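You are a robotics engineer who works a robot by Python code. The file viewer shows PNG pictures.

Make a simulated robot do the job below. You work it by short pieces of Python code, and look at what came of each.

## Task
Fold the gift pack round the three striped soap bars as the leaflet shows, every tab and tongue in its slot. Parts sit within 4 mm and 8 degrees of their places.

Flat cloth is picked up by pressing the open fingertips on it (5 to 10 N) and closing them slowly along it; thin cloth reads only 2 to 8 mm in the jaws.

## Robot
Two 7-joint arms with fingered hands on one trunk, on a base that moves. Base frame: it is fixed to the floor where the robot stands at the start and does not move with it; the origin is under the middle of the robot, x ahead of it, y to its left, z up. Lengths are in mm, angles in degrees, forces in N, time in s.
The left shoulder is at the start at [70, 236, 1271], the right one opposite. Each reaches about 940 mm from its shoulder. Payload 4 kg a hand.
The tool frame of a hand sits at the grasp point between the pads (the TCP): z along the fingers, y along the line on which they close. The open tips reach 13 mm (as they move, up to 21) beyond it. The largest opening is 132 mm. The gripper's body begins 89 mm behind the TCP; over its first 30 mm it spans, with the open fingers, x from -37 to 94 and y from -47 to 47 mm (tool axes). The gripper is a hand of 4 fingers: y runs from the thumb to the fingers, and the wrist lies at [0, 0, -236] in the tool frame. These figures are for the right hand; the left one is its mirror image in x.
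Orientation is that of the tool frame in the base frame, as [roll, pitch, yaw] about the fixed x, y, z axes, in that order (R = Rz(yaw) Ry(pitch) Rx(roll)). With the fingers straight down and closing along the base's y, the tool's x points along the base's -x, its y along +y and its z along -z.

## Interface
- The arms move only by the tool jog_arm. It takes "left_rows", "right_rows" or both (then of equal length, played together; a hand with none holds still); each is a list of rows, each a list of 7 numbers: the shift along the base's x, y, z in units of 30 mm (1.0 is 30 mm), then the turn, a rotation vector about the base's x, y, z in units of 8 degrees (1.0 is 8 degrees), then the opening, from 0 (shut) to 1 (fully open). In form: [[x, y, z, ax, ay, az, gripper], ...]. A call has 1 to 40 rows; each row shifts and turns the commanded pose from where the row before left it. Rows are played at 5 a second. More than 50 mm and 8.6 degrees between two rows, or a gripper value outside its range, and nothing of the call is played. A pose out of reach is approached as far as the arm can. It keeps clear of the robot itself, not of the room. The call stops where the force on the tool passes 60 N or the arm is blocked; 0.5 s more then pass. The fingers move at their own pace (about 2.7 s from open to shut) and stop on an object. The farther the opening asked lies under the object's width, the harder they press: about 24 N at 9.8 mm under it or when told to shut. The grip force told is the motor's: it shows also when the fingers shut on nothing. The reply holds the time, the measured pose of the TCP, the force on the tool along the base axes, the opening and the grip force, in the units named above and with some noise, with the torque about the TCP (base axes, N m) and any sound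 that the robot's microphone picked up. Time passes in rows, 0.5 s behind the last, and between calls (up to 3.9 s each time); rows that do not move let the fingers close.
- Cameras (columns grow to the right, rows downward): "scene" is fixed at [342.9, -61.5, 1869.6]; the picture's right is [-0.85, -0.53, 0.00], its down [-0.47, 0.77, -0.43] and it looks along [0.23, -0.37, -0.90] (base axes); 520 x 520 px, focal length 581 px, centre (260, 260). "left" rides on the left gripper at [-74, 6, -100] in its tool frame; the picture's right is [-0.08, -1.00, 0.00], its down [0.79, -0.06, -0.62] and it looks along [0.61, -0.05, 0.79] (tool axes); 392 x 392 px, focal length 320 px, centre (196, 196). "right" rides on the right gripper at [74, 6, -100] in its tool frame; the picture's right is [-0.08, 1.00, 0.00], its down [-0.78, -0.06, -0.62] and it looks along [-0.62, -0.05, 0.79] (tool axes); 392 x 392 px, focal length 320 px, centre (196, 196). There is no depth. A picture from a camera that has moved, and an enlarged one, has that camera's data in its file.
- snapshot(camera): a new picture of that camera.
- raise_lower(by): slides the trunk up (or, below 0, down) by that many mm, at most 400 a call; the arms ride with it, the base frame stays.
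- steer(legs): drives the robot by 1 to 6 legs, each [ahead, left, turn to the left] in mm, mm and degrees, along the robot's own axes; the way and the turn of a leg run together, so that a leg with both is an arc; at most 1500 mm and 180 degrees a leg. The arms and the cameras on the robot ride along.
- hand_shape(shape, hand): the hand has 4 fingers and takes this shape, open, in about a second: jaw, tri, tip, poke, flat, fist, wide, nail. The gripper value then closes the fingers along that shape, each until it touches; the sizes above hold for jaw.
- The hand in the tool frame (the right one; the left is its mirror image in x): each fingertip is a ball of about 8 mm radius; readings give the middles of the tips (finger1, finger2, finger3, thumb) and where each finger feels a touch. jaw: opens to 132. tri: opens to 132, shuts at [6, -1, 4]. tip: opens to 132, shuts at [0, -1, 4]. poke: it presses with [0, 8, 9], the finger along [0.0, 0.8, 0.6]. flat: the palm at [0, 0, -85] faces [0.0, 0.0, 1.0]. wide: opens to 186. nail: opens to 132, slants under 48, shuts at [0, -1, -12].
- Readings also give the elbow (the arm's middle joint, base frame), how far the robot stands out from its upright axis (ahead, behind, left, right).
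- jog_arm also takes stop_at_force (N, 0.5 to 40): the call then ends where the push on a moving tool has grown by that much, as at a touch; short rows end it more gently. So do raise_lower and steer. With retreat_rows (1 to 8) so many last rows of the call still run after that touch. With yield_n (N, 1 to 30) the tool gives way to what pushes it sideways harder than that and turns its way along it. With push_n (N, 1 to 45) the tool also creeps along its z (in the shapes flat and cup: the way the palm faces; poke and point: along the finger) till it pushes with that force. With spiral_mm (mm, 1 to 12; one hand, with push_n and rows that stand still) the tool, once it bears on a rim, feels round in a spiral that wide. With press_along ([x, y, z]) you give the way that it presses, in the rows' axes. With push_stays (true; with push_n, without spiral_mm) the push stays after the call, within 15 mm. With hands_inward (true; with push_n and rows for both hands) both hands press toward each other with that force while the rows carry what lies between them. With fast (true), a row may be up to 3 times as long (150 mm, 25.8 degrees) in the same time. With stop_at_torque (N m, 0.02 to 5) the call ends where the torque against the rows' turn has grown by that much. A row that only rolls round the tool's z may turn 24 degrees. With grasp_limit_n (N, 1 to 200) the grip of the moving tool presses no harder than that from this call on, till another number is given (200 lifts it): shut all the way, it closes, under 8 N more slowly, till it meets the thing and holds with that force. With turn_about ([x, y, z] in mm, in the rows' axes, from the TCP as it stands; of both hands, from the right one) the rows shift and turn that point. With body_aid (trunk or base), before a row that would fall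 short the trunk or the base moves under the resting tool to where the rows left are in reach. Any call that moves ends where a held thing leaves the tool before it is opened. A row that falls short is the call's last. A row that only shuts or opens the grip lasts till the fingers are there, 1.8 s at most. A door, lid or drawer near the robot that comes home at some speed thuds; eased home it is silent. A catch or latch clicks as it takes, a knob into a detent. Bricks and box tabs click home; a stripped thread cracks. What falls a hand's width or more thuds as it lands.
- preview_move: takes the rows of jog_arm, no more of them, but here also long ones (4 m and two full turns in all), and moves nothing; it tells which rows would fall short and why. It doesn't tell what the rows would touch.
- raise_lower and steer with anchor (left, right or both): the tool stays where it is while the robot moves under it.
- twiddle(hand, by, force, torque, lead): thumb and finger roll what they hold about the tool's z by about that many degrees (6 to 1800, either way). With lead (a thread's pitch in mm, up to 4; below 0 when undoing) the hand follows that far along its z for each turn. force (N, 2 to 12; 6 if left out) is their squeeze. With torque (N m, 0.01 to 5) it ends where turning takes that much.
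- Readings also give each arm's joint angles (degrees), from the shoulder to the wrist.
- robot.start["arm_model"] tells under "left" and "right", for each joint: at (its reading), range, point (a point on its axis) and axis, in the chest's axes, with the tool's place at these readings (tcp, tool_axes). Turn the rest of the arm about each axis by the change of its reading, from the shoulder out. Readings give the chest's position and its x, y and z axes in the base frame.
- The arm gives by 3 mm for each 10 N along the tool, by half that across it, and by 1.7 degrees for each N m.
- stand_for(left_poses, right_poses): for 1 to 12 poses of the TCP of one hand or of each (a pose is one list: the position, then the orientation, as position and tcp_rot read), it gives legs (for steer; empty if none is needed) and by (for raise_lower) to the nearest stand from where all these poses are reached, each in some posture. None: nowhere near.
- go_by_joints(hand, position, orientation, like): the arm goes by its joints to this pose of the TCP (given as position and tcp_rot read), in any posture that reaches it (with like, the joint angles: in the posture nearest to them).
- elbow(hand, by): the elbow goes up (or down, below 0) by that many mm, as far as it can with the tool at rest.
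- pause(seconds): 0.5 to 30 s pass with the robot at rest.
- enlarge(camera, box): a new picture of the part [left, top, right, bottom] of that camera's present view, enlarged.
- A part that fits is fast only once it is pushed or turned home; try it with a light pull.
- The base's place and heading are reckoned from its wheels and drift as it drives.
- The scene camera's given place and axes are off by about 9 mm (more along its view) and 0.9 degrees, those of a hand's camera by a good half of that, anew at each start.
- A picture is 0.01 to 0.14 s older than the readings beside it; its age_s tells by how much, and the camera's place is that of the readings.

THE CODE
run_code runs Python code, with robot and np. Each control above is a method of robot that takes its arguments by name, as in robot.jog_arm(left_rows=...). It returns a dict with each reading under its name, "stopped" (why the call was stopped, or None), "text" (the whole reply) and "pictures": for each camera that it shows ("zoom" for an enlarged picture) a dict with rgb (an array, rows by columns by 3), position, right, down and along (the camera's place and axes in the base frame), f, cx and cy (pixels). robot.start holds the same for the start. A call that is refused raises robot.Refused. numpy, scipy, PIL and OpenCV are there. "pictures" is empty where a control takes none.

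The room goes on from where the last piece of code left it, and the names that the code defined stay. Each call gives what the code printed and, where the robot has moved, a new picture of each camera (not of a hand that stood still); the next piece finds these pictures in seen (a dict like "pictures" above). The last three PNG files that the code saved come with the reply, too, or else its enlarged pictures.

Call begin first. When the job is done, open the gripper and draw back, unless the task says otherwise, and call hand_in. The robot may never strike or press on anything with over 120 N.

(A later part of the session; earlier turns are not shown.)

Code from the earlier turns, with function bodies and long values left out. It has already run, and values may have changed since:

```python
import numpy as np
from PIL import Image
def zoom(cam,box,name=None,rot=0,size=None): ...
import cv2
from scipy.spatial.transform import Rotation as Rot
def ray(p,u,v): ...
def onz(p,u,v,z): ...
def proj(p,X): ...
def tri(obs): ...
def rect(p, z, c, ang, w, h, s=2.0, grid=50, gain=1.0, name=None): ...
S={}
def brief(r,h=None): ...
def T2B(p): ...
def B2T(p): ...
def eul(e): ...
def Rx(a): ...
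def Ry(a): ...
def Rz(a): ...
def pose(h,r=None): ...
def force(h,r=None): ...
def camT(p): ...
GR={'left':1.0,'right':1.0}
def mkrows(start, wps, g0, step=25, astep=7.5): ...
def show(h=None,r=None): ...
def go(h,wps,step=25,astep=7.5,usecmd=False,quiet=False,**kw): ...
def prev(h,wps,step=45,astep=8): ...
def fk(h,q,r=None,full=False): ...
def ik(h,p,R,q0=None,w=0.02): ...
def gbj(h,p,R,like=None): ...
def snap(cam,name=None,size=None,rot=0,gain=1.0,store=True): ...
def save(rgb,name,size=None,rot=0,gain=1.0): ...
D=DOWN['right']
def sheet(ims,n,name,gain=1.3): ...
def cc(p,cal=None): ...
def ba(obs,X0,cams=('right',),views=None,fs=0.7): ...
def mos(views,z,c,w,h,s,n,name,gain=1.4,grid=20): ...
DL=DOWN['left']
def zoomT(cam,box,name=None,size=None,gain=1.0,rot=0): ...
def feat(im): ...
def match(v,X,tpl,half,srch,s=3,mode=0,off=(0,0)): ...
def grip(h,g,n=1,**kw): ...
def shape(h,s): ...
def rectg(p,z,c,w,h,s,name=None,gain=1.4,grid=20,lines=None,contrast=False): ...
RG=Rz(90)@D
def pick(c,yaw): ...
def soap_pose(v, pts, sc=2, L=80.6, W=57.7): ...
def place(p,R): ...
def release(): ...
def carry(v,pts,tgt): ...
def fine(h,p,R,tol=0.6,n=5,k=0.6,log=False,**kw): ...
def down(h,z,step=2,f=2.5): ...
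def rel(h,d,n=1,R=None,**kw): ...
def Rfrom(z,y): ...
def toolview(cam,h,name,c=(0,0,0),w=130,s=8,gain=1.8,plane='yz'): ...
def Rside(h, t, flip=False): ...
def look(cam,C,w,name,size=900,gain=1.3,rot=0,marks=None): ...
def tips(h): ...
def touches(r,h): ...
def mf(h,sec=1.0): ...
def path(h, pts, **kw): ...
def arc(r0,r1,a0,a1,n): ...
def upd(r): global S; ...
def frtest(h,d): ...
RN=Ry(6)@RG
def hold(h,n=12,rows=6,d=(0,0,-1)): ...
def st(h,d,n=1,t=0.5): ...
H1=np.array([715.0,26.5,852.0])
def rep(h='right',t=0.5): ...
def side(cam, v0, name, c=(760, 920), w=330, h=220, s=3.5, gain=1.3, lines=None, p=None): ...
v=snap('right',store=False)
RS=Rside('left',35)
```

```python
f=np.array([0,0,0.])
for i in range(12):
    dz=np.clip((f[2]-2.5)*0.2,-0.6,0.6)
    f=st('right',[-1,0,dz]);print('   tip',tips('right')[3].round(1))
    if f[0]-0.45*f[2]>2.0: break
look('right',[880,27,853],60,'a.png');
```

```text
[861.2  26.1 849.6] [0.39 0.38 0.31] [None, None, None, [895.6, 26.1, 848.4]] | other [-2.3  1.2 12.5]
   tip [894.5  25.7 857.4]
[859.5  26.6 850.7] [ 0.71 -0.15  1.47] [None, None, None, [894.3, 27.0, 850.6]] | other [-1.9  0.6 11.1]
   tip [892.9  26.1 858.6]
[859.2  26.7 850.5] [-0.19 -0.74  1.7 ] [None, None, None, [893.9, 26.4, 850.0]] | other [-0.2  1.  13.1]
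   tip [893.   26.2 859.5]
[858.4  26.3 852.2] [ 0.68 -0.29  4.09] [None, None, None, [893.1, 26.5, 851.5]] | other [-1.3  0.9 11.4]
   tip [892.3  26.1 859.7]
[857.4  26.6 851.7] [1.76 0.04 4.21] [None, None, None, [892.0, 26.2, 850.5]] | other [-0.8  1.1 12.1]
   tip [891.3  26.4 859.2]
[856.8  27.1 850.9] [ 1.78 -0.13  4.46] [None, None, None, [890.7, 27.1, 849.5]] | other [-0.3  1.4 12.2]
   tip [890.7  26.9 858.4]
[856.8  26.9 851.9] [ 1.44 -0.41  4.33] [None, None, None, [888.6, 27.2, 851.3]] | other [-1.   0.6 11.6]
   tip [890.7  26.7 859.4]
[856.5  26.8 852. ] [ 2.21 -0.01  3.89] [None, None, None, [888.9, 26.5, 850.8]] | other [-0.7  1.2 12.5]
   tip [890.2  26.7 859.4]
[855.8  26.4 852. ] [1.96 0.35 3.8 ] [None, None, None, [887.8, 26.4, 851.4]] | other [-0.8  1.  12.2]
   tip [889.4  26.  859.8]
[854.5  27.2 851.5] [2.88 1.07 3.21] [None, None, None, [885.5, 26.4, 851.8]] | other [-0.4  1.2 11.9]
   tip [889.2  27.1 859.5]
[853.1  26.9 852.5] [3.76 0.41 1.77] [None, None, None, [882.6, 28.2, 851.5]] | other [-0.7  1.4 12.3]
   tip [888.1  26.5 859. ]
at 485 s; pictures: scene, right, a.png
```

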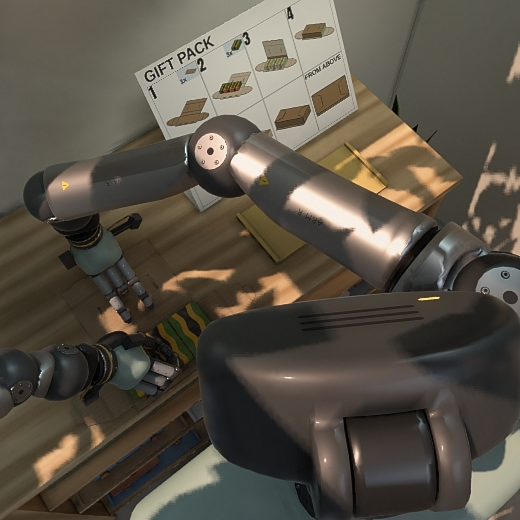

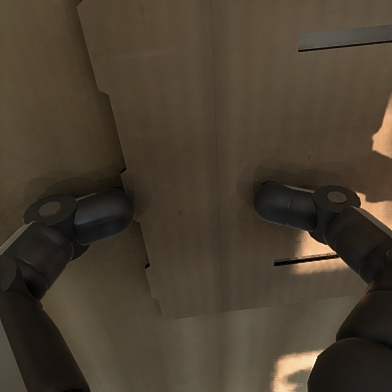

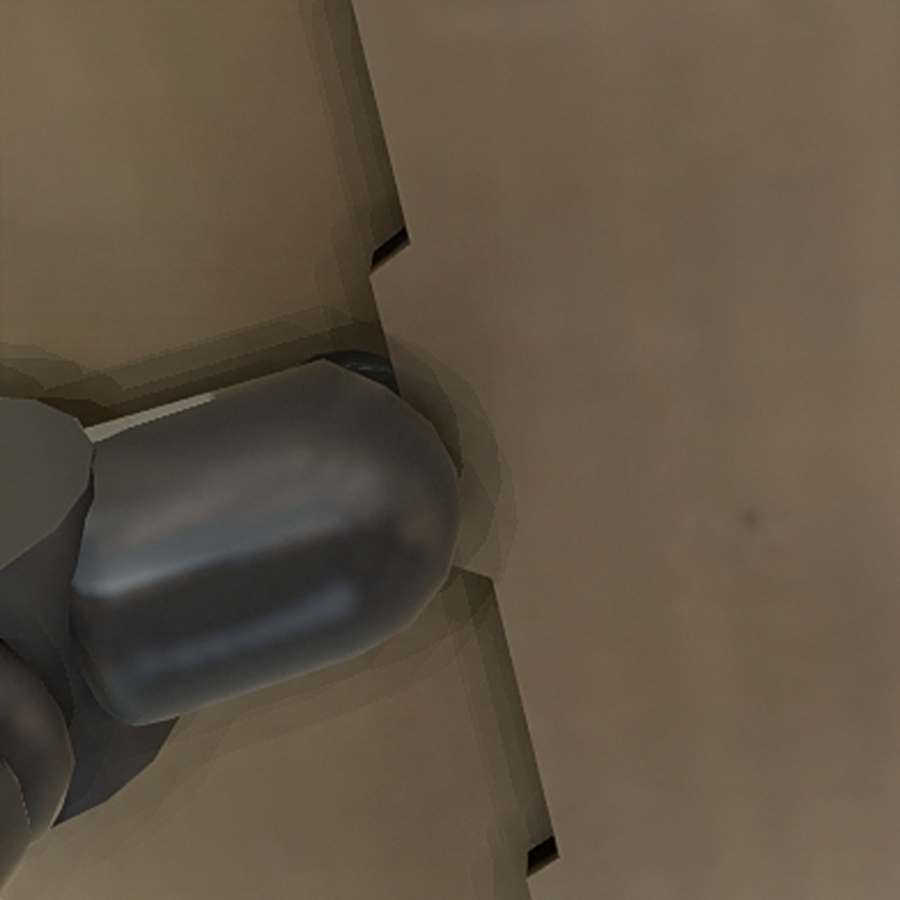

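```python
st('right',[2.5,0,0])
rel('left',[0,0,10],2)
RS2=Rz(30)@Rside('left',45);print(RS2.round(2))
go('left',[([660,32,915],RS),([660,32,915],RS2),([660,32,902],RS2)],quiet=True);show('left');print(tips('left').round(1))
r=down('left',870,1.5,3);hold('left',12);print(mf('left'),touches(S,'left'))
rep()
```

```text
[854.   26.5 851.6] [3.24 0.46 2.5 ] [None, None, None, [882.0, 26.9, 849.6]] | other [-0.7  0.9 12.2]
[[ 0.35 -0.87  0.35]
 [-0.61 -0.5  -0.61]
 [ 0.71  0.   -0.71]]
t=489.2 stopped=None
 left: p=[661.9  34.  902.2] z=[ 0.352 -0.612 -0.708] y=[-0.865 -0.501  0.004] F=[ 1.1 -0.4  0.1] gap=0.0 gf=0.0 q=[  73   54 -118  133   -8  -33  -19]
   ["left joints allow a turn about the tool's z of: [160.0, -190.0]"]
[[633.4  62.5 910.3]
 [640.7  48.7 925.6]
 [648.3  34.4 941.8]
 [663.   32.  899.7]]
t=493.4 stopped=None
 left: p=[660.4  33.6 891.2] z=[ 0.354 -0.615 -0.705] y=[-0.866 -0.501  0.002] F=[ 0.   3.2 12.6] gap=0.0 gf=0.1 q=[  70   54 -118  132   -6  -33  -22]
   ["left joints allow a turn about the tool's z of: [150.0, -200.0]"]
[-0.41  2.54 12.58] [None, None, None, [659.2, 26.4, 877.2]]
[853.7  23.9 852.3] [0.68 0.47 0.38] [None, None, None, [881.9, 25.7, 852.9]] [0.3, -34.1, -10.9] r=166.9 ang=0.3 Ft=-0.38 | other [-1.5  2.2 11.8]
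at 495 s; pictures: scene, left
```

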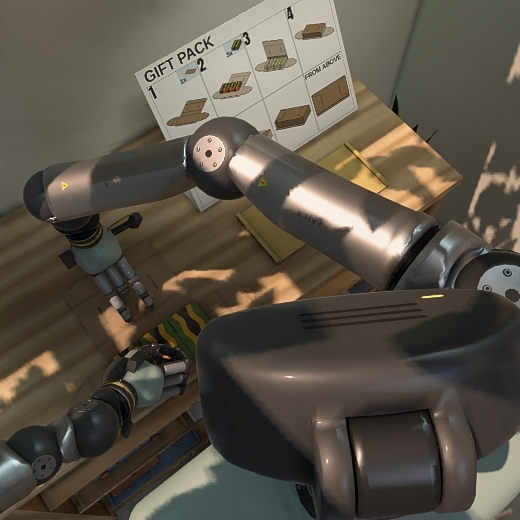

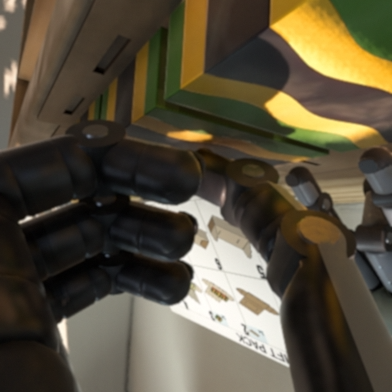

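```python
f=st('right',[3,1,0])
for i in range(6):
    if f[2]>2.0: break
    f=st('right',[0,0,-0.7])
r=grip('right',0.0,10,grasp_limit_n=1.5);rep()
rep()
```

```text
[856.7  27.1 852.3] [0.24 0.02 0.1 ] None | other [-1.8  2.1 13.1]
[856.7  25.6 852.3] [-0.08  0.25  0.06] None | other [-2.2  1.3 10.5]
[856.7  26.5 851.6] [-0.66  0.13 -0.17] None | other [-1.3  1.9 12.5]
[857.4  27.4 850.1] [0.38 0.15 0.97] [None, None, None, [891.4, 27.5, 850.1]] | other [-0.6  2.1 12.8]
[855.6  26.6 850.8] [ 0.72 -0.87  2.06] [None, None, None, [889.7, 26.9, 851.0]] | other [ 0.1  2.7 12.6]
[855.8  26.5 850.5] [-0.83  0.2   1.55] [None, None, None, [887.3, 27.0, 850.7]] [-0.3, -31.4, -13.0] r=172.3 ang=-0.4 Ft=-1.54 | other [ 0.1  1.7 12.2]
[855.8  26.5 850.5] [-0.37  0.39  1.56] [None, None, None, [886.4, 27.3, 850.4]] [-0.3, -31.4, -13.0] r=171.4 ang=-0.5 Ft=-1.56 | other [-0.2  2.1 12.3]
at 506 s; pictures: scene, right
```

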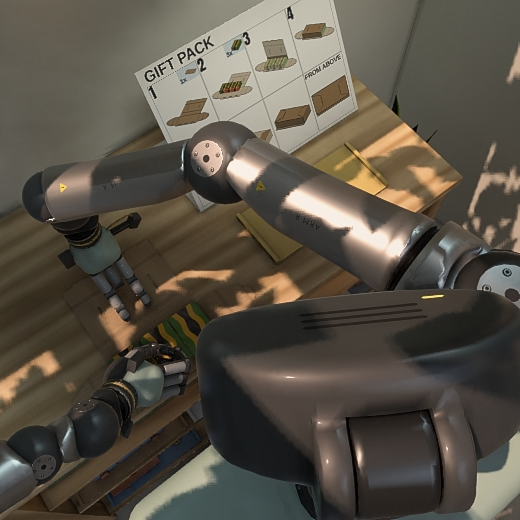

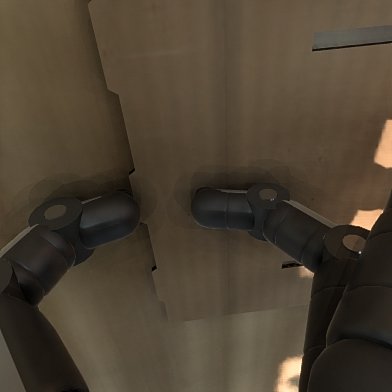

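```python
print(S['right_fingertips'],S['right_gripper_force'],S['right_finger_gap'])
for d in ([0,0,0.4],[-0.5,0,0.2],[-0.5,0,0]):
    st('right',d,t=1);print(S['right_fingertips'][1],S['right_fingertips'][3],S['right_gripper_force'],S['right_finger_gap'])
```

```text
[[23.1, 94.8, -6.2], [-0.4, 6.1, -11.7], [-22.8, 95.4, -6.4], [-0.3, -31.4, -13.0]] 1.4 25.6
[857.1  27.3 850.1] [-0.16  0.24  1.13] [None, None, None, [887.3, 28.8, 848.6]] | other [-0.4  1.6 12.3]
[-0.4, 6.1, -11.7] [0.0, -31.8, -13.4] 1.0 25.6
[855.8  26.3 851. ] [-0.28 -0.21  1.04] [None, None, None, [883.6, 27.7, 849.8]] | other [-0.2  1.9 12. ]
[0.0, 4.5, -11.8] [0.5, -31.5, -12.0] 1.8 23.1
[855.7  26.4 851.2] [-0.93  0.41  2.6 ] [None, None, None, [881.7, 28.3, 849.4]] | other [-0.4  1.8 12.4]
[0.4, 2.9, -11.9] [-0.3, -32.0, -10.7] 1.3 23.1
at 515 s; pictures: scene
```

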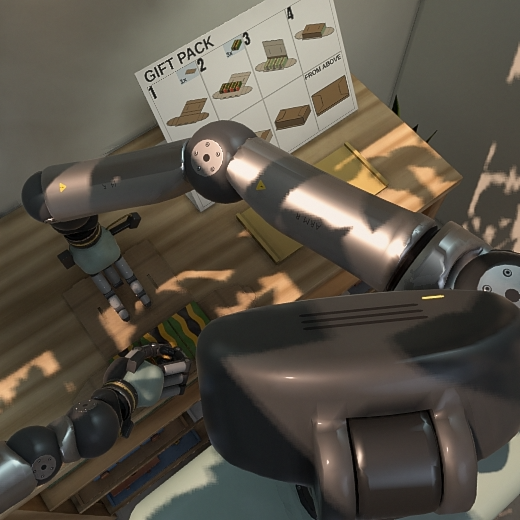

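```python
for i in range(5):
    f=st('right',[-0.3,0,0.5],t=0.6);print(S['right_fingertips'][1],S['right_fingertips'][3],S['right_gripper_force'],S['right_finger_gap'])
    if f[2]<0.6: break
rep(t=1)
```

```text
[855.7  26.8 853. ] [-0.45 -0.51  2.29] [None, None, None, [883.4, 29.1, 850.9]] | other [ 0.1  1.2 12.1]
[0.4, 2.9, -11.9] [-0.1, -33.5, -10.8] 1.7 23.1
[855.3  26.8 853.3] [ 0.05 -0.13  2.78] [None, None, None, [883.0, 27.9, 852.0]] | other [-0.1  1.9 11.6]
[0.4, 2.9, -11.9] [-0.1, -33.5, -10.8] 2.0 23.1
[854.9  27.6 852.9] [ 0.05 -0.48  1.5 ] [None, None, None, [884.0, 29.6, 850.9]] | other [ 0.1  1.7 11.8]
[0.4, 2.9, -11.9] [-0.1, -35.1, -10.9] 1.4 23.1
[855.   27.5 852.9] [0.52 0.37 1.58] [None, None, None, [884.3, 29.4, 850.7]] | other [-0.6  1.3 11.9]
[0.4, 2.9, -11.9] [-0.1, -35.1, -10.9] 1.5 23.1
[853.5  27.3 852.3] [ 0.24 -0.02  0.6 ] [None, None, None, [882.3, 29.0, 851.8]] | other [-0.1  1.4 12. ]
[0.4, 2.9, -11.9] [-0.1, -34.5, -9.6] 1.1 23.1
[853.5  27.4 852.3] [ 0.71 -0.26  0.37] [None, None, None, [882.1, 29.8, 851.7]] [-0.1, -34.5, -9.6] r=167.1 ang=-0.1 Ft=-0.37 | other [-0.1  2.1 12.5]
at 528 s; pictures: scene
```

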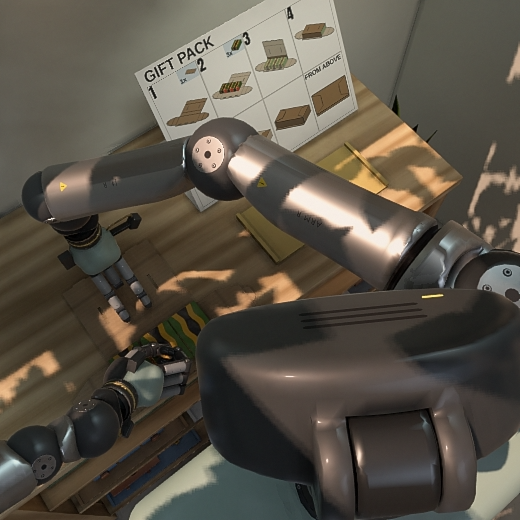

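```python
for lim in (2.0,2.4,2.8):
    grip('right',0.0,3,grasp_limit_n=lim);rep(t=1);print(S['right_fingertips'][1],S['right_gripper_force'],S['right_finger_gap'])
    if B2T(S['right_mean force'])[0]>2.3: break
```

```text
[853.5  27.3 852.4] [0.28 0.11 0.9 ] [None, None, None, [883.0, 28.7, 851.1]] [-0.1, -34.5, -9.6] r=168.0 ang=-0.3 Ft=-0.90 | other [-0.3  1.  11.9]
[0.4, 2.9, -11.9] 2.2 22.3
[853.6  27.4 852.4] [ 0.88 -0.3   0.78] [None, None, None, [881.0, 30.0, 851.3]] [-0.1, -34.5, -9.6] r=166.0 ang=-0.2 Ft=-0.78 | other [-0.   1.6 12.2]
[-0.3, 1.9, -12.0] 2.1 21.6
[853.5  27.4 852.2] [0.47 0.09 0.15] [None, None, None, [881.4, 27.2, 852.9]] [0.5, -32.6, -11.4] r=166.4 ang=0.3 Ft=-0.15 | other [ 0.   0.7 11.2]
[-0.3, 0.7, -13.1] 3.0 21.9
at 538 s; pictures: scene
```

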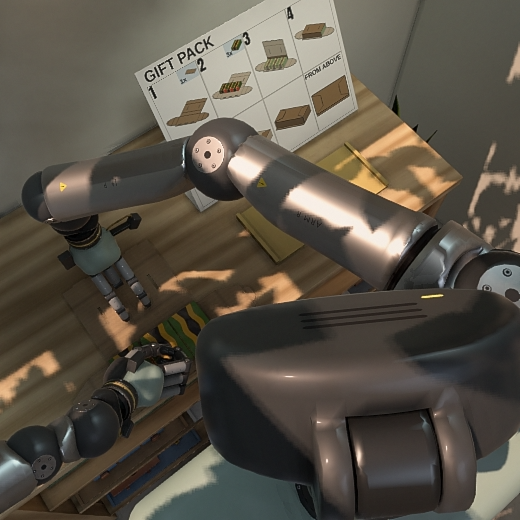

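```python
for i in range(6):
    f=st('right',[-1,0,0],t=0.6);print('   ',S['right_fingertips'][1],S['right_fingertips'][3],S['right_gripper_force'],S['right_finger_gap'])
    if f[0]>3: break
look('right',[880,27,853],60,'a.png');
```

```text
[852.9  27.5 851.8] [ 1.29 -0.51  1.  ] [None, None, None, [881.3, 28.3, 851.4]] | other [ 0.2  2.  12.4]
    [-0.3, 0.7, -13.1] [0.5, -32.6, -11.4] 2.8 21.9
[852.   26.8 853.2] [2.06 0.76 0.88] [None, None, None, [882.1, 29.7, 852.3]] | other [-0.5  1.6 12.1]
    [-0.3, 0.7, -13.1] [0.8, -33.7, -11.1] 3.0 21.9
[852.   26.9 853. ] [2.93 0.57 1.48] [None, None, None, [882.2, 28.6, 852.4]] | other [-0.4  1.9 11.8]
    [-0.3, 0.7, -13.1] [0.8, -33.7, -11.1] 2.9 21.8
[850.6  27.9 853.6] [2.38 1.01 1.9 ] [None, None, None, [880.9, 29.7, 853.1]] | other [-0.1  1.3 12.1]
    [-0.3, 0.7, -13.1] [-0.3, -34.5, -12.0] 3.0 21.8
[849.8  27.9 853.8] [4.38 1.68 2.22] [None, None, None, [882.5, 29.3, 851.6]] | other [-0.5  1.2 12.2]
    [-0.3, 0.7, -13.1] [-0.3, -36.6, -10.9] 2.8 21.8
at 551 s; pictures: scene, right, a.png
```

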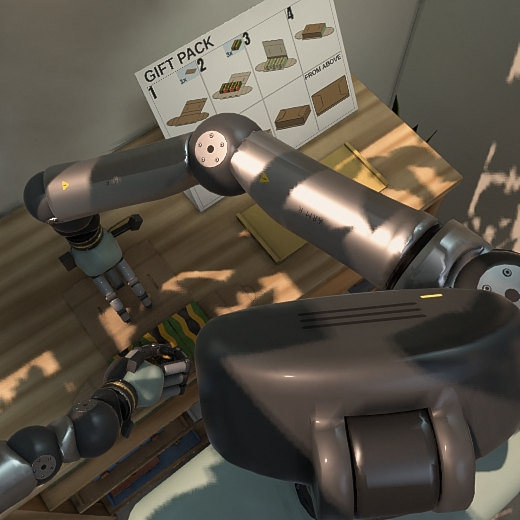

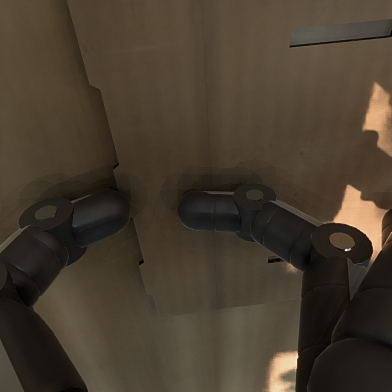

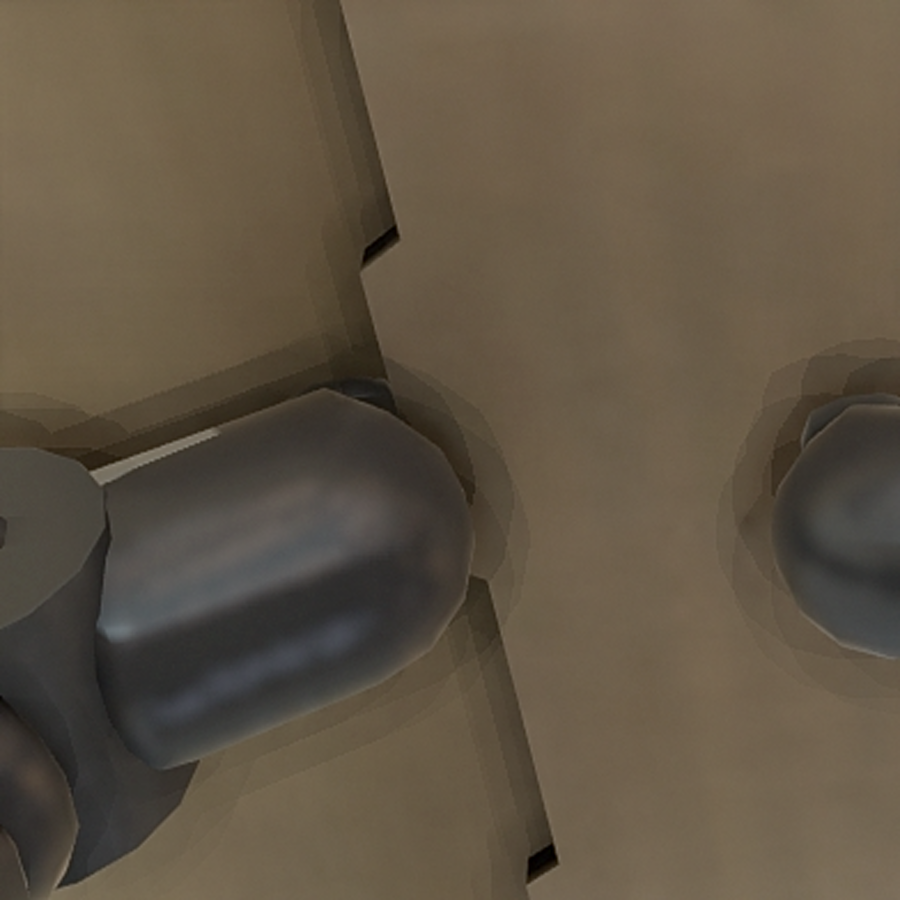

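```python
def steprot(h,d,rv,piv,n=2,still=2,**kw):
    # shift pivot (offset piv from TCP, T frame) by d and turn by rv (deg) about it
    Rm=Rot.from_rotvec(np.radians(rv)).as_matrix();dp=np.array(d)+piv-Rm@piv
    row=[float(x) for x in list(T2B(dp)/n/30)+list(T2B(rv)/n/8)]+[GR[h]]
    r=upd(robot.jog_arm(**{h+'_rows':[row]*n+[[0,0,0,0,0,0,GR[h]]]*still},**kw))
    f=B2T(r.get(h+'_mean force',r[h+'_force']));return r,f
def lift_loop(th,th_end,Ft=3.0,dth=4,tilt0=20,tk=0.5,f=None):
    while th<th_end-0.1:
        a=np.radians(th);er=np.array([np.cos(a),0,np.sin(a)])
        Fr=f@er
        dr=np.clip((Fr-Ft)*0.55,-1.5,1.5)
        d=arc(167,167+dr,th,th+dth,1)[0]
        p,R=pose('right');piv=R@(np.array(S['right_fingertips'][3])+[0,5.5,10.3])
        db=tk*dth if th>=tilt0 else 0
        r,f=steprot('right',d,[0,-db,0],piv,n=3);th+=dth
        tc=touches(r,'right');a=np.radians(th);er=np.array([np.cos(a),0,np.sin(a)]);et=np.array([-np.sin(a),0,np.cos(a)])
        if not tc or not tc[3]: print('lost',th,f.round(1));return th,f,False
        dd=np.array(tc[3])-H1
        print(th,f"r={np.hypot(dd[0],dd[2]):.1f} ang={np.degrees(np.arctan2(dd[2],dd[0])):.1f} Fr={f@er:.2f} Ft={-f@et:.2f} Fv={f[1]:.1f}",r['right_fingertips'][3],r['right_touch'][3],tc[:3],force('left').round(1))
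    return th,f,True
th,f,ok=lift_loop(0,4,f=np.array([3.0,0,0]),dth=2)
if ok: th,f,ok=lift_loop(th,60,f=f)
```

```text
2 r=166.1 ang=0.9 Fr=2.95 Ft=-0.07 Fv=0.3 [-0.6, -35.9, -10.0] [-0.3, -31.7, -0.2] [None, None, None] [-0.5  1.2 11.6]
4 r=167.9 ang=2.8 Fr=3.92 Ft=0.20 Fv=-0.1 [-0.6, -35.9, -10.0] [0.1, -32.6, -0.2] [None, None, None] [-0.6  1.8 11.6]
8 r=165.8 ang=7.1 Fr=1.80 Ft=0.12 Fv=-0.3 [-0.2, -35.3, -10.1] [-3.4, -31.0, 0.0] [None, None, None] [-1.6  1.3 12.6]
lost 12 [ 0.2 -0.   0.3]
at 559 s; pictures: scene, right
```

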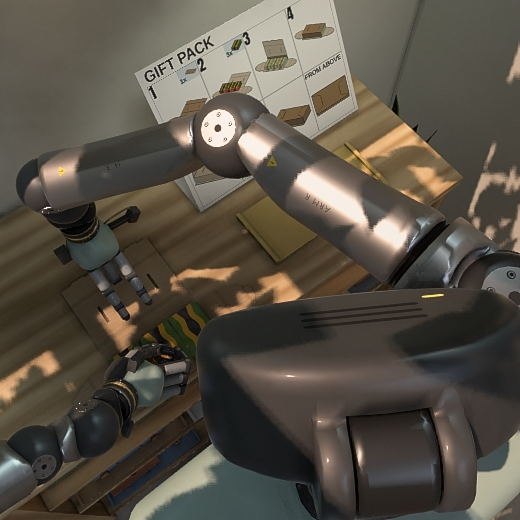

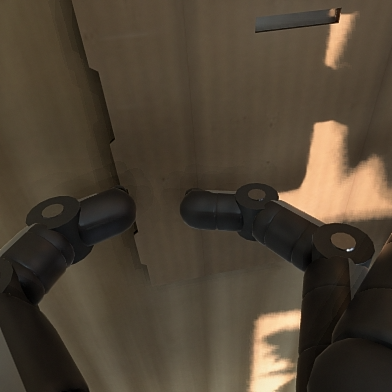

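```python
rel('right',[0,0,40],3);grip('right',0.35,1,grasp_limit_n=200)
rel('left',[0,0,10],2);rel('left',[0,0,40],2)
go('left',[([700,200,980],RS),([770,290,940],Rside('left',40))],quiet=True);shape('left','jaw')
shape('right','tip');r=grip('right',0.27,2);print(r['right_fingertips'],r['right_finger_gap'])
go('right',[([800,60,900],RG)],quiet=True)
toolview('left','right','a.png',c=(0,0,-5),w=100,s=9,gain=1.5)
v=snap('right',store=False)
go('right',[([780,-48,920],D)],quiet=True)
v=snap('right',store=False);rectg(v,853,(810,-30),200,180,4,'b.png');
```

```text
[[22.5, 98.8, -9.4], [-0.3, 25.7, 5.4], [-23.1, 99.1, -9.2], [0.0, -27.8, 3.8]] 35.3
at 578 s; pictures: scene, right, left, a.png, b.png
```

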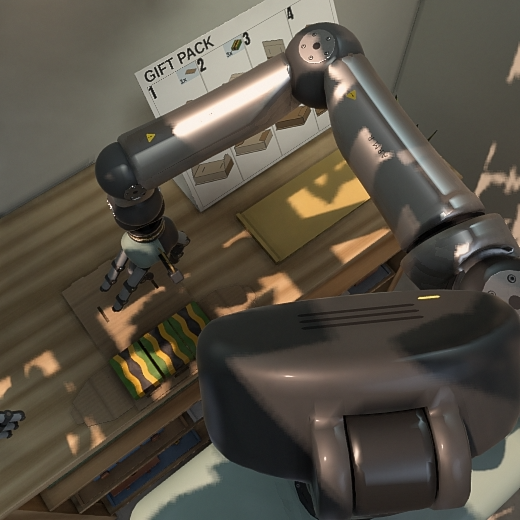

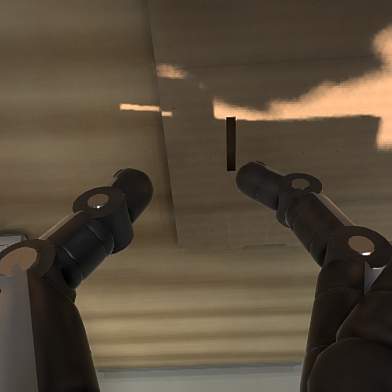

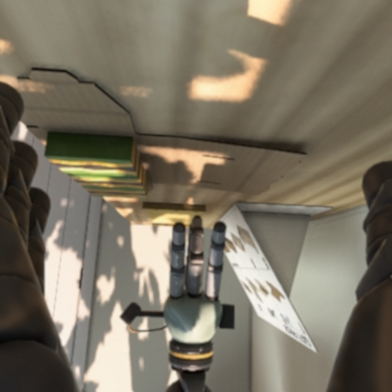

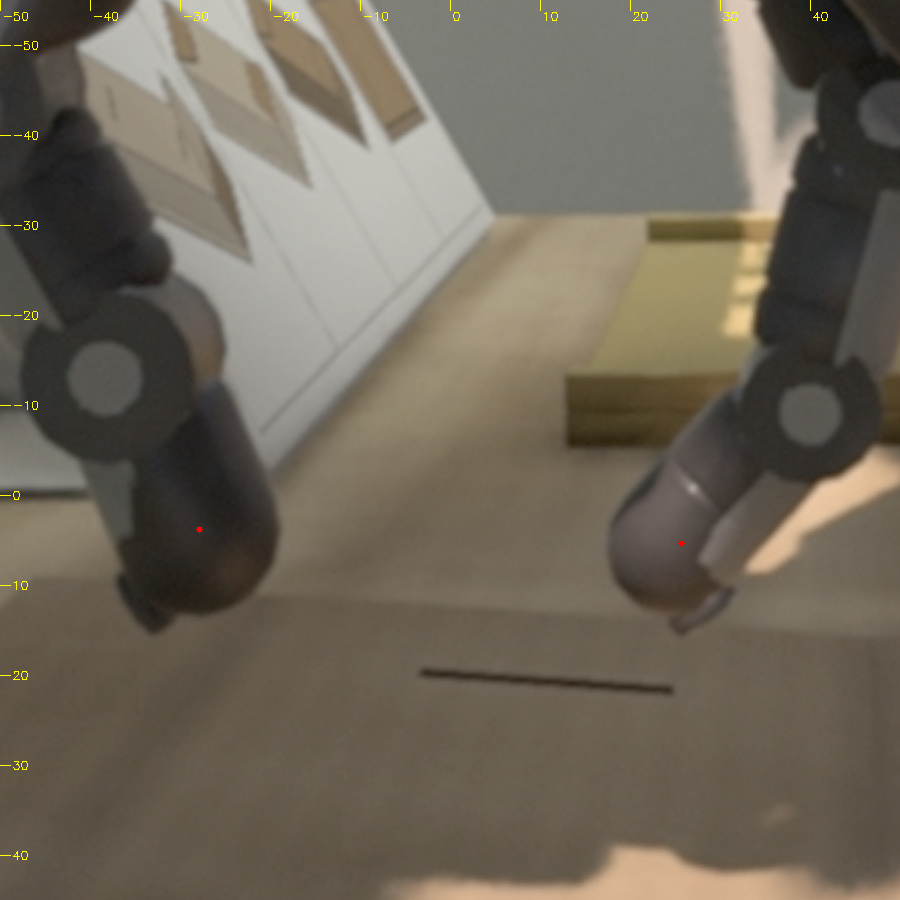

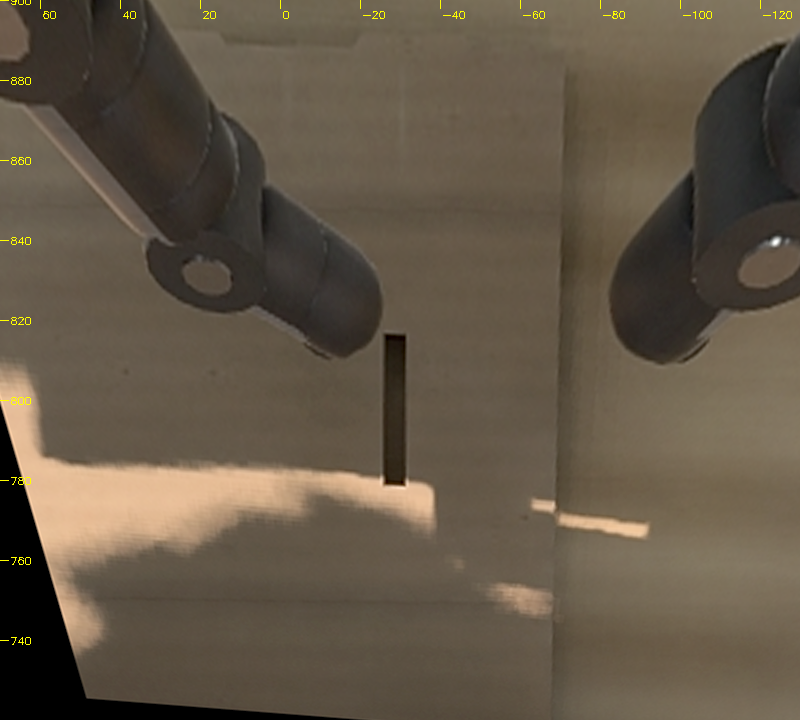

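```python
def sidez(cam,v0,name,c,w,h,s,**kw):
    sc=cc(snap(cam,store=False));q=proj(sc,[[c[0]+a*w/2,v0,c[1]+b*h/2] for a in(-1,1) for b in(-1,1)])
    n=sc['rgb'].shape[0];lo=q.min(0);hi=q.max(0);hw=min(n/2,(hi-lo).max()/2);m=np.clip((lo+hi)/2,hw,n-hw)
    z=zoomT(cam,[m[0]-hw,m[1]-hw,m[0]+hw,m[1]+hw]);side(cam,v0,name,c,w,h,s,p=z,**kw);return z
sidez('left',120.5,'a.png',(800,870),200,80,7,lines=[[(700,850),(900,850)]]);
```

```text
at 578 s; pictures: a.png
```

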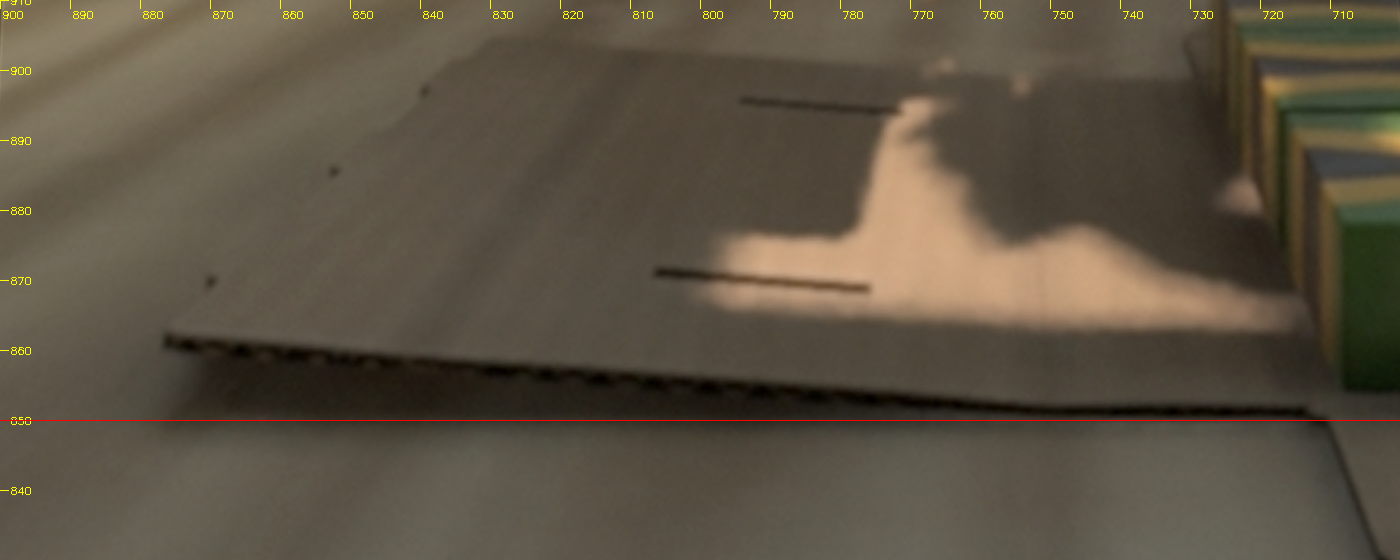

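```python
go('right',[([800,0,940],RG)],quiet=True)
shape('right','jaw');r=grip('right',0.85,2);print(r['right_fingertips'])
RJ=Ry(5)@RG
th=np.array(r['right_fingertips'][3]);tgt=np.array([902,26.5,862.5])-RJ@th;print(tgt)
go('right',[(tgt+[0,0,30],RJ)],quiet=True);fine('right',tgt+[0,0,25],RJ,tol=1.2,k=0.5)
r=down('right',tgt[2],2,2);show('right');print(tips('right').round(1))
sidez('left',26.5,'a.png',(830,890),200,120,6);
```

```text
[[22.5, 64.6, 5.7], [-0.2, 63.9, 5.0], [-24.1, 63.9, 5.2], [0.5, -64.1, 3.2]]
[838.42281823  27.         871.27450614]
t=590.6 stopped=None
 right: p=[838.4  27.5 870.3] z=[-0.084  0.001 -0.996] y=[-0.996 -0.004  0.084] F=[ 0.2 -0.5 -0.6] gap=111.3 gf=0.1 q=[  94   -6 -127   63  -59   24  -17]
   ["right joints allow a turn about the tool's z of: [210.0, -170.0]"]
[[773.7   4.8 870. ]
 [774.4  27.5 870.7]
 [774.3  51.4 870.5]
 [903.6  27.6 860.9]]
at 591 s; pictures: scene, right, a.png
```

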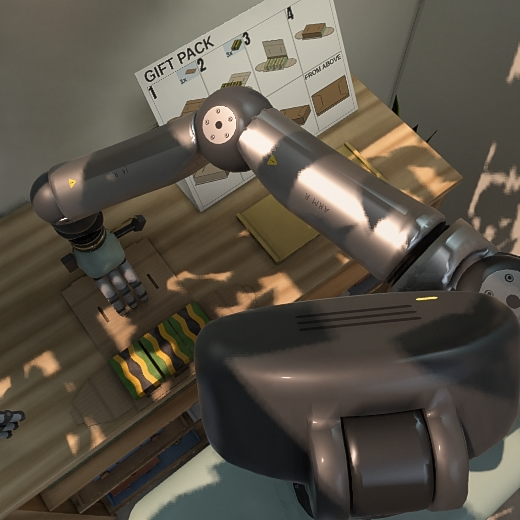

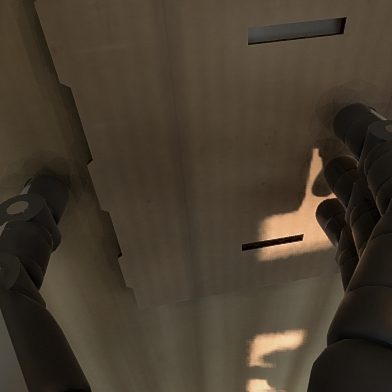

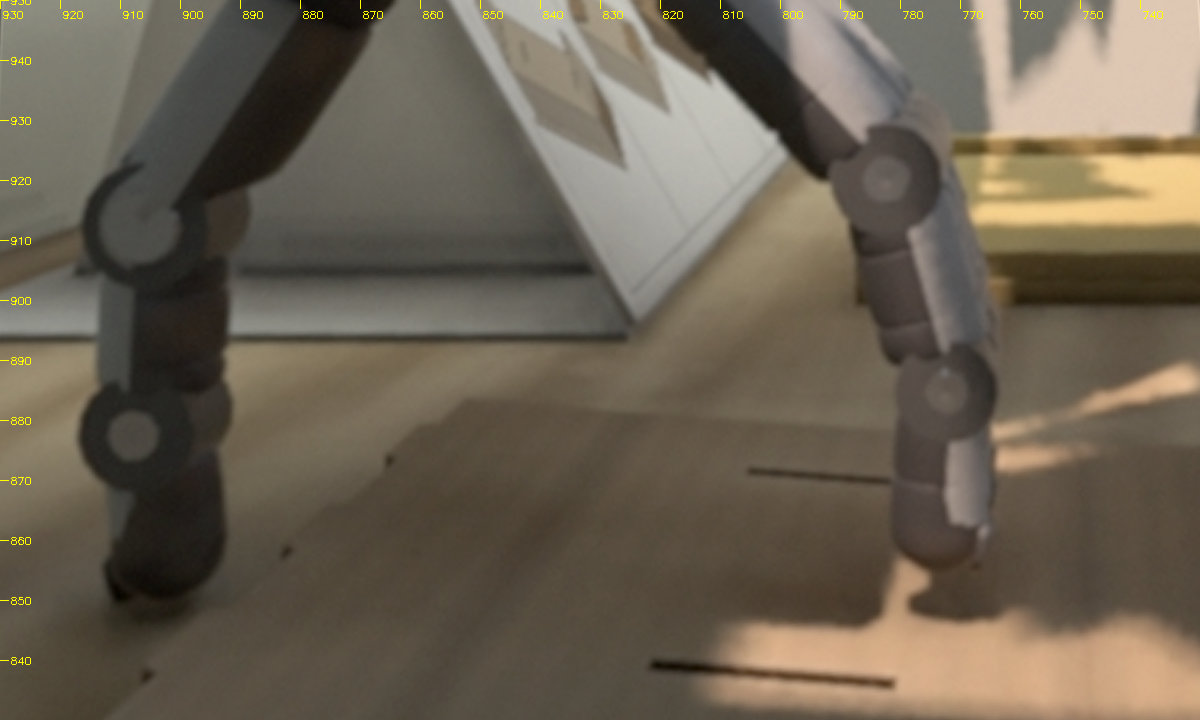

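```python
rel('right',[-6,0,-0.5],3)
for i in range(8):
    f=st('right',[-1,0,0]);print('   ',tips('right')[3].round(1))
    if f[0]>1.0: break
def ballpiv(h='right',i=3):
    p,R=pose(h);return R@np.array(S[h+'_fingertips'][i])
for k in range(4):
    r,f=steprot('right',[-1.6-0.35*k,0,5],[0,6,0],ballpiv(),n=3)
    print(tips('right')[3].round(1),f.round(2),touches(r,'right'),r['stopped'],'reach' in r['text'])
    if not touches(r,'right'): break
sidez('left',26.5,'a.png',(830,890),200,120,6);
```

```text
[830.5  24.9 868.5] [-0.14 -0.35  0.14] None | other [-0.1 -0.  -0. ]
    [895.6  25.  859.1]
[829.9  25.8 867.9] [ 0.08  0.09 -0.01] None | other [-0.1  0.1 -0.1]
    [895.1  25.9 858.5]
[829.6  26.9 868.6] [-0.04 -0.18  0.29] None | other [-0.1  0.2  0.1]
    [894.8  27.  859.2]
[828.4  28.5 870.6] [-0.28 -0.07 -0.09] None | other [0.1 0.1 0.4]
    [893.5  28.6 861.2]
[828.3  28.6 870.5] [ 0.26 -0.12 -0.06] None | other [ 0.1  0.1 -0.3]
    [893.4  28.7 861. ]
[828.3  27.1 869.4] [-0.35 -0.3   0.08] None | other [-0.3 -0.1 -0.4]
    [893.4  27.2 859.9]
[826.4  26.3 869.8] [-0.2  -0.22 -0.27] None | other [ 0.1 -0.1  0.2]
    [891.6  26.4 860.3]
[825.6  26.2 871.2] [-0.01 -0.24 -0.06] None | other [0.2 0.4 0. ]
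    [890.8  26.2 861.7]
[890.   26.4 866.7] [ 0.62 -0.13 -0.46] [None, None, None, [880.3, 25.6, 866.1]] None False
[886.5  26.8 869.3] [ 0.95  0.07 -0.1 ] [None, None, None, [878.3, 27.1, 871.0]] None False
[883.5  27.6 876. ] [1.14 0.13 0.23] [None, None, None, [874.5, 27.3, 879.0]] None False
[883.4  27.3 875.9] [ 1.32  0.48 -0.4 ] [None, None, None, [875.8, 27.6, 878.9]] None True
at 604 s; pictures: scene, right, a.png
```

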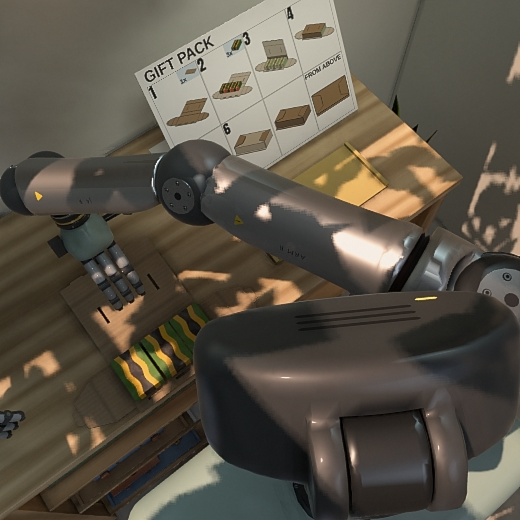

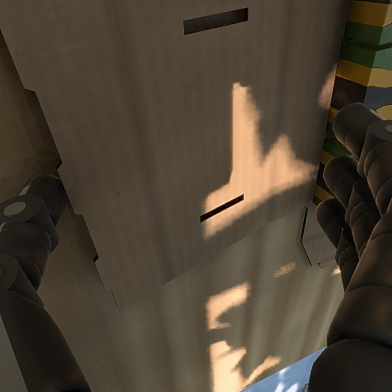

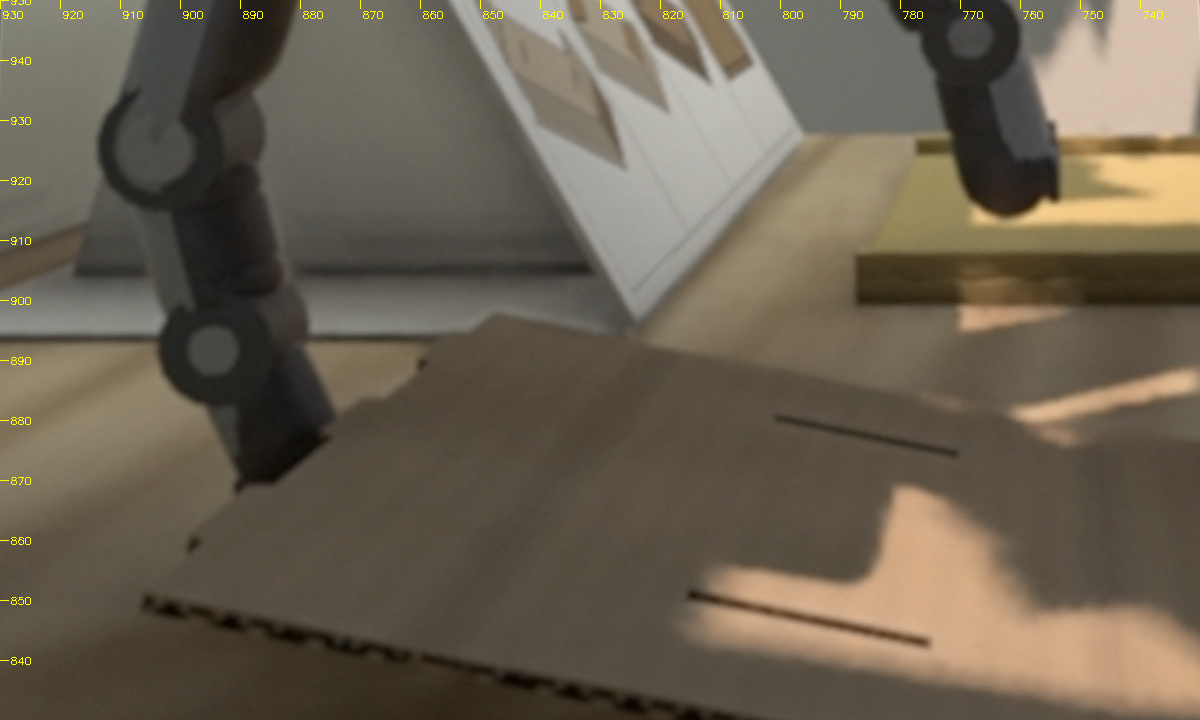

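```python
H1=np.array([712.0,26.5,852.0])
def ball_loop(th_end,tilt_end,Ft=1.4,dth=5,f=np.array([1.3,0,0.])):
    while True:
        c=tips('right')[3]-H1;th=np.degrees(np.arctan2(c[2],c[0]));rr=np.hypot(c[0],c[2])
        if th>th_end-dth/2: return True
        a=np.radians(th);Fr=f@np.array([np.cos(a),0,np.sin(a)])
        dr=np.clip((Fr-Ft)*0.8,-1.3,1.0)-0.35
        d=arc(rr,rr+dr,th,th+dth,1)[0]
        tl=np.degrees(np.arcsin(-pose('right')[1][0,2]));db=(tilt_end-tl)*dth/max(dth,th_end-th)
        r,f=steprot('right',d,[0,db,0],ballpiv(),n=3)
        tc=touches(r,'right')
        if r['stopped'] or 'reach' in r['text']: show('right',r);return False
        if not tc or not tc[3]: print('no touch',th,f.round(1));return False
        dd=np.array(tc[3])-H1;a=np.arctan2(dd[2],dd[0]);er=np.array([np.cos(a),0,np.sin(a)]);et=np.array([-np.sin(a),0,np.cos(a)])
        n=np.array(tc[3])-tips('right')[3]
        print(f"r={np.hypot(dd[0],dd[2]):.1f} ang={np.degrees(a):.1f} Fr={f@er:.2f} Ft={-f@et:.2f} tilt={tl:.0f} n={n.round(1)}")
ok=ball_loop(40,20)
side('left',120.5,'a.png')
```

```text
r=163.4 ang=14.2 Fr=0.93 Ft=0.24 tilt=23 n=[-8.  -0.2  1.2]
no touch 13.132547698009892 [-0.4 -0.1  0.1]
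at 606 s; pictures: scene, right, a.png
```

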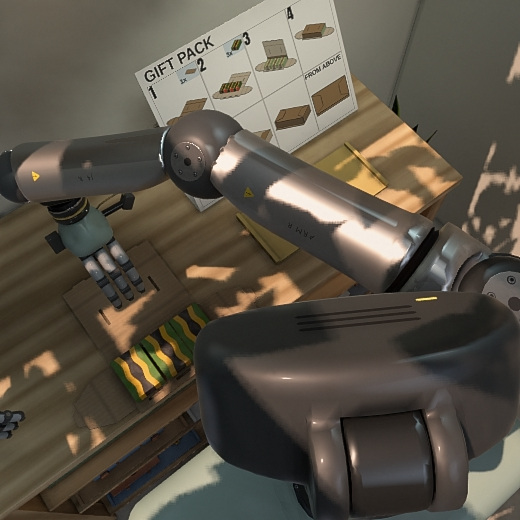

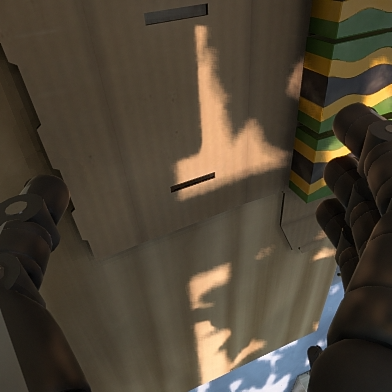

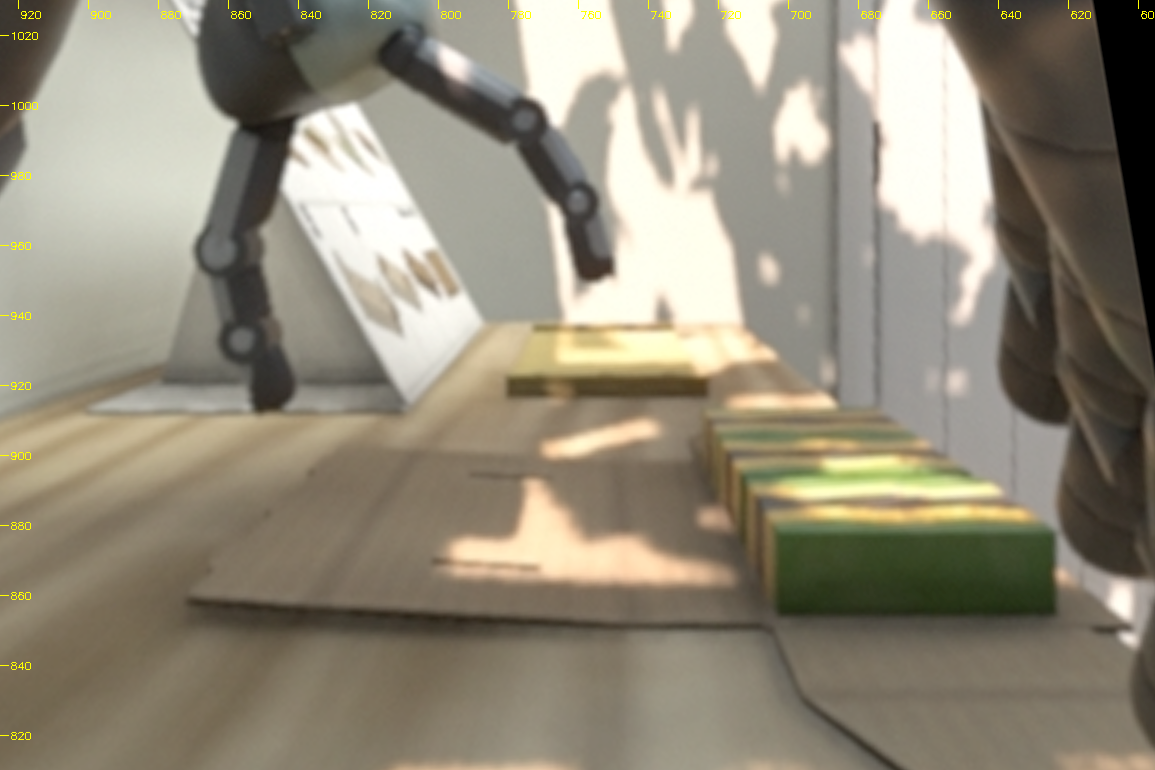

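```python
go('right',[([835,26.5,910],RJ)],quiet=True)
v=snap('right',store=False);rectg(v,853,(790,27),260,240,3,'a.png')
r=shape('left','poke');GR['left']=0.0
go('left',[([690,200,970],RS),([654,40,935],RS2),([654,33,903],RS2)],quiet=True)
r=down('left',870,1.5,3);hold('left',12);print(mf('left'),touches(S,'left'))
th=np.array(S['right_fingertips'][3]);tgt=np.array([892,26.5,860.5])-RJ@th
go('right',[(tgt+[0,0,20],RJ)],quiet=True)
r=down('right',tgt[2]-4,1.5,2);print(mf('right'),tips('right').round(1),touches(S,'right'))
```

```text
t=617.2 stopped=None
 left: p=[657.9  33.1 891.3] z=[ 0.361 -0.618 -0.698] y=[-0.863 -0.505  0.   ] F=[-0.1  2.  11.4] gap=0.0 gf=0.0 q=[  71   53 -121  132   -3  -33  -23]
   ["left joints allow a turn about the tool's z of: [150.0, -200.0]"]
[-1.19  1.87 12.83] [None, None, None, [658.1, 27.2, 878.5]]
[ 0.01 -0.15  0.19] [[762.8   5.5 868.7]
 [763.6  28.2 869.4]
 [763.5  52.1 869.2]
 [892.5  27.5 859.7]] None
at 625 s; pictures: scene, right, left, a.png
```

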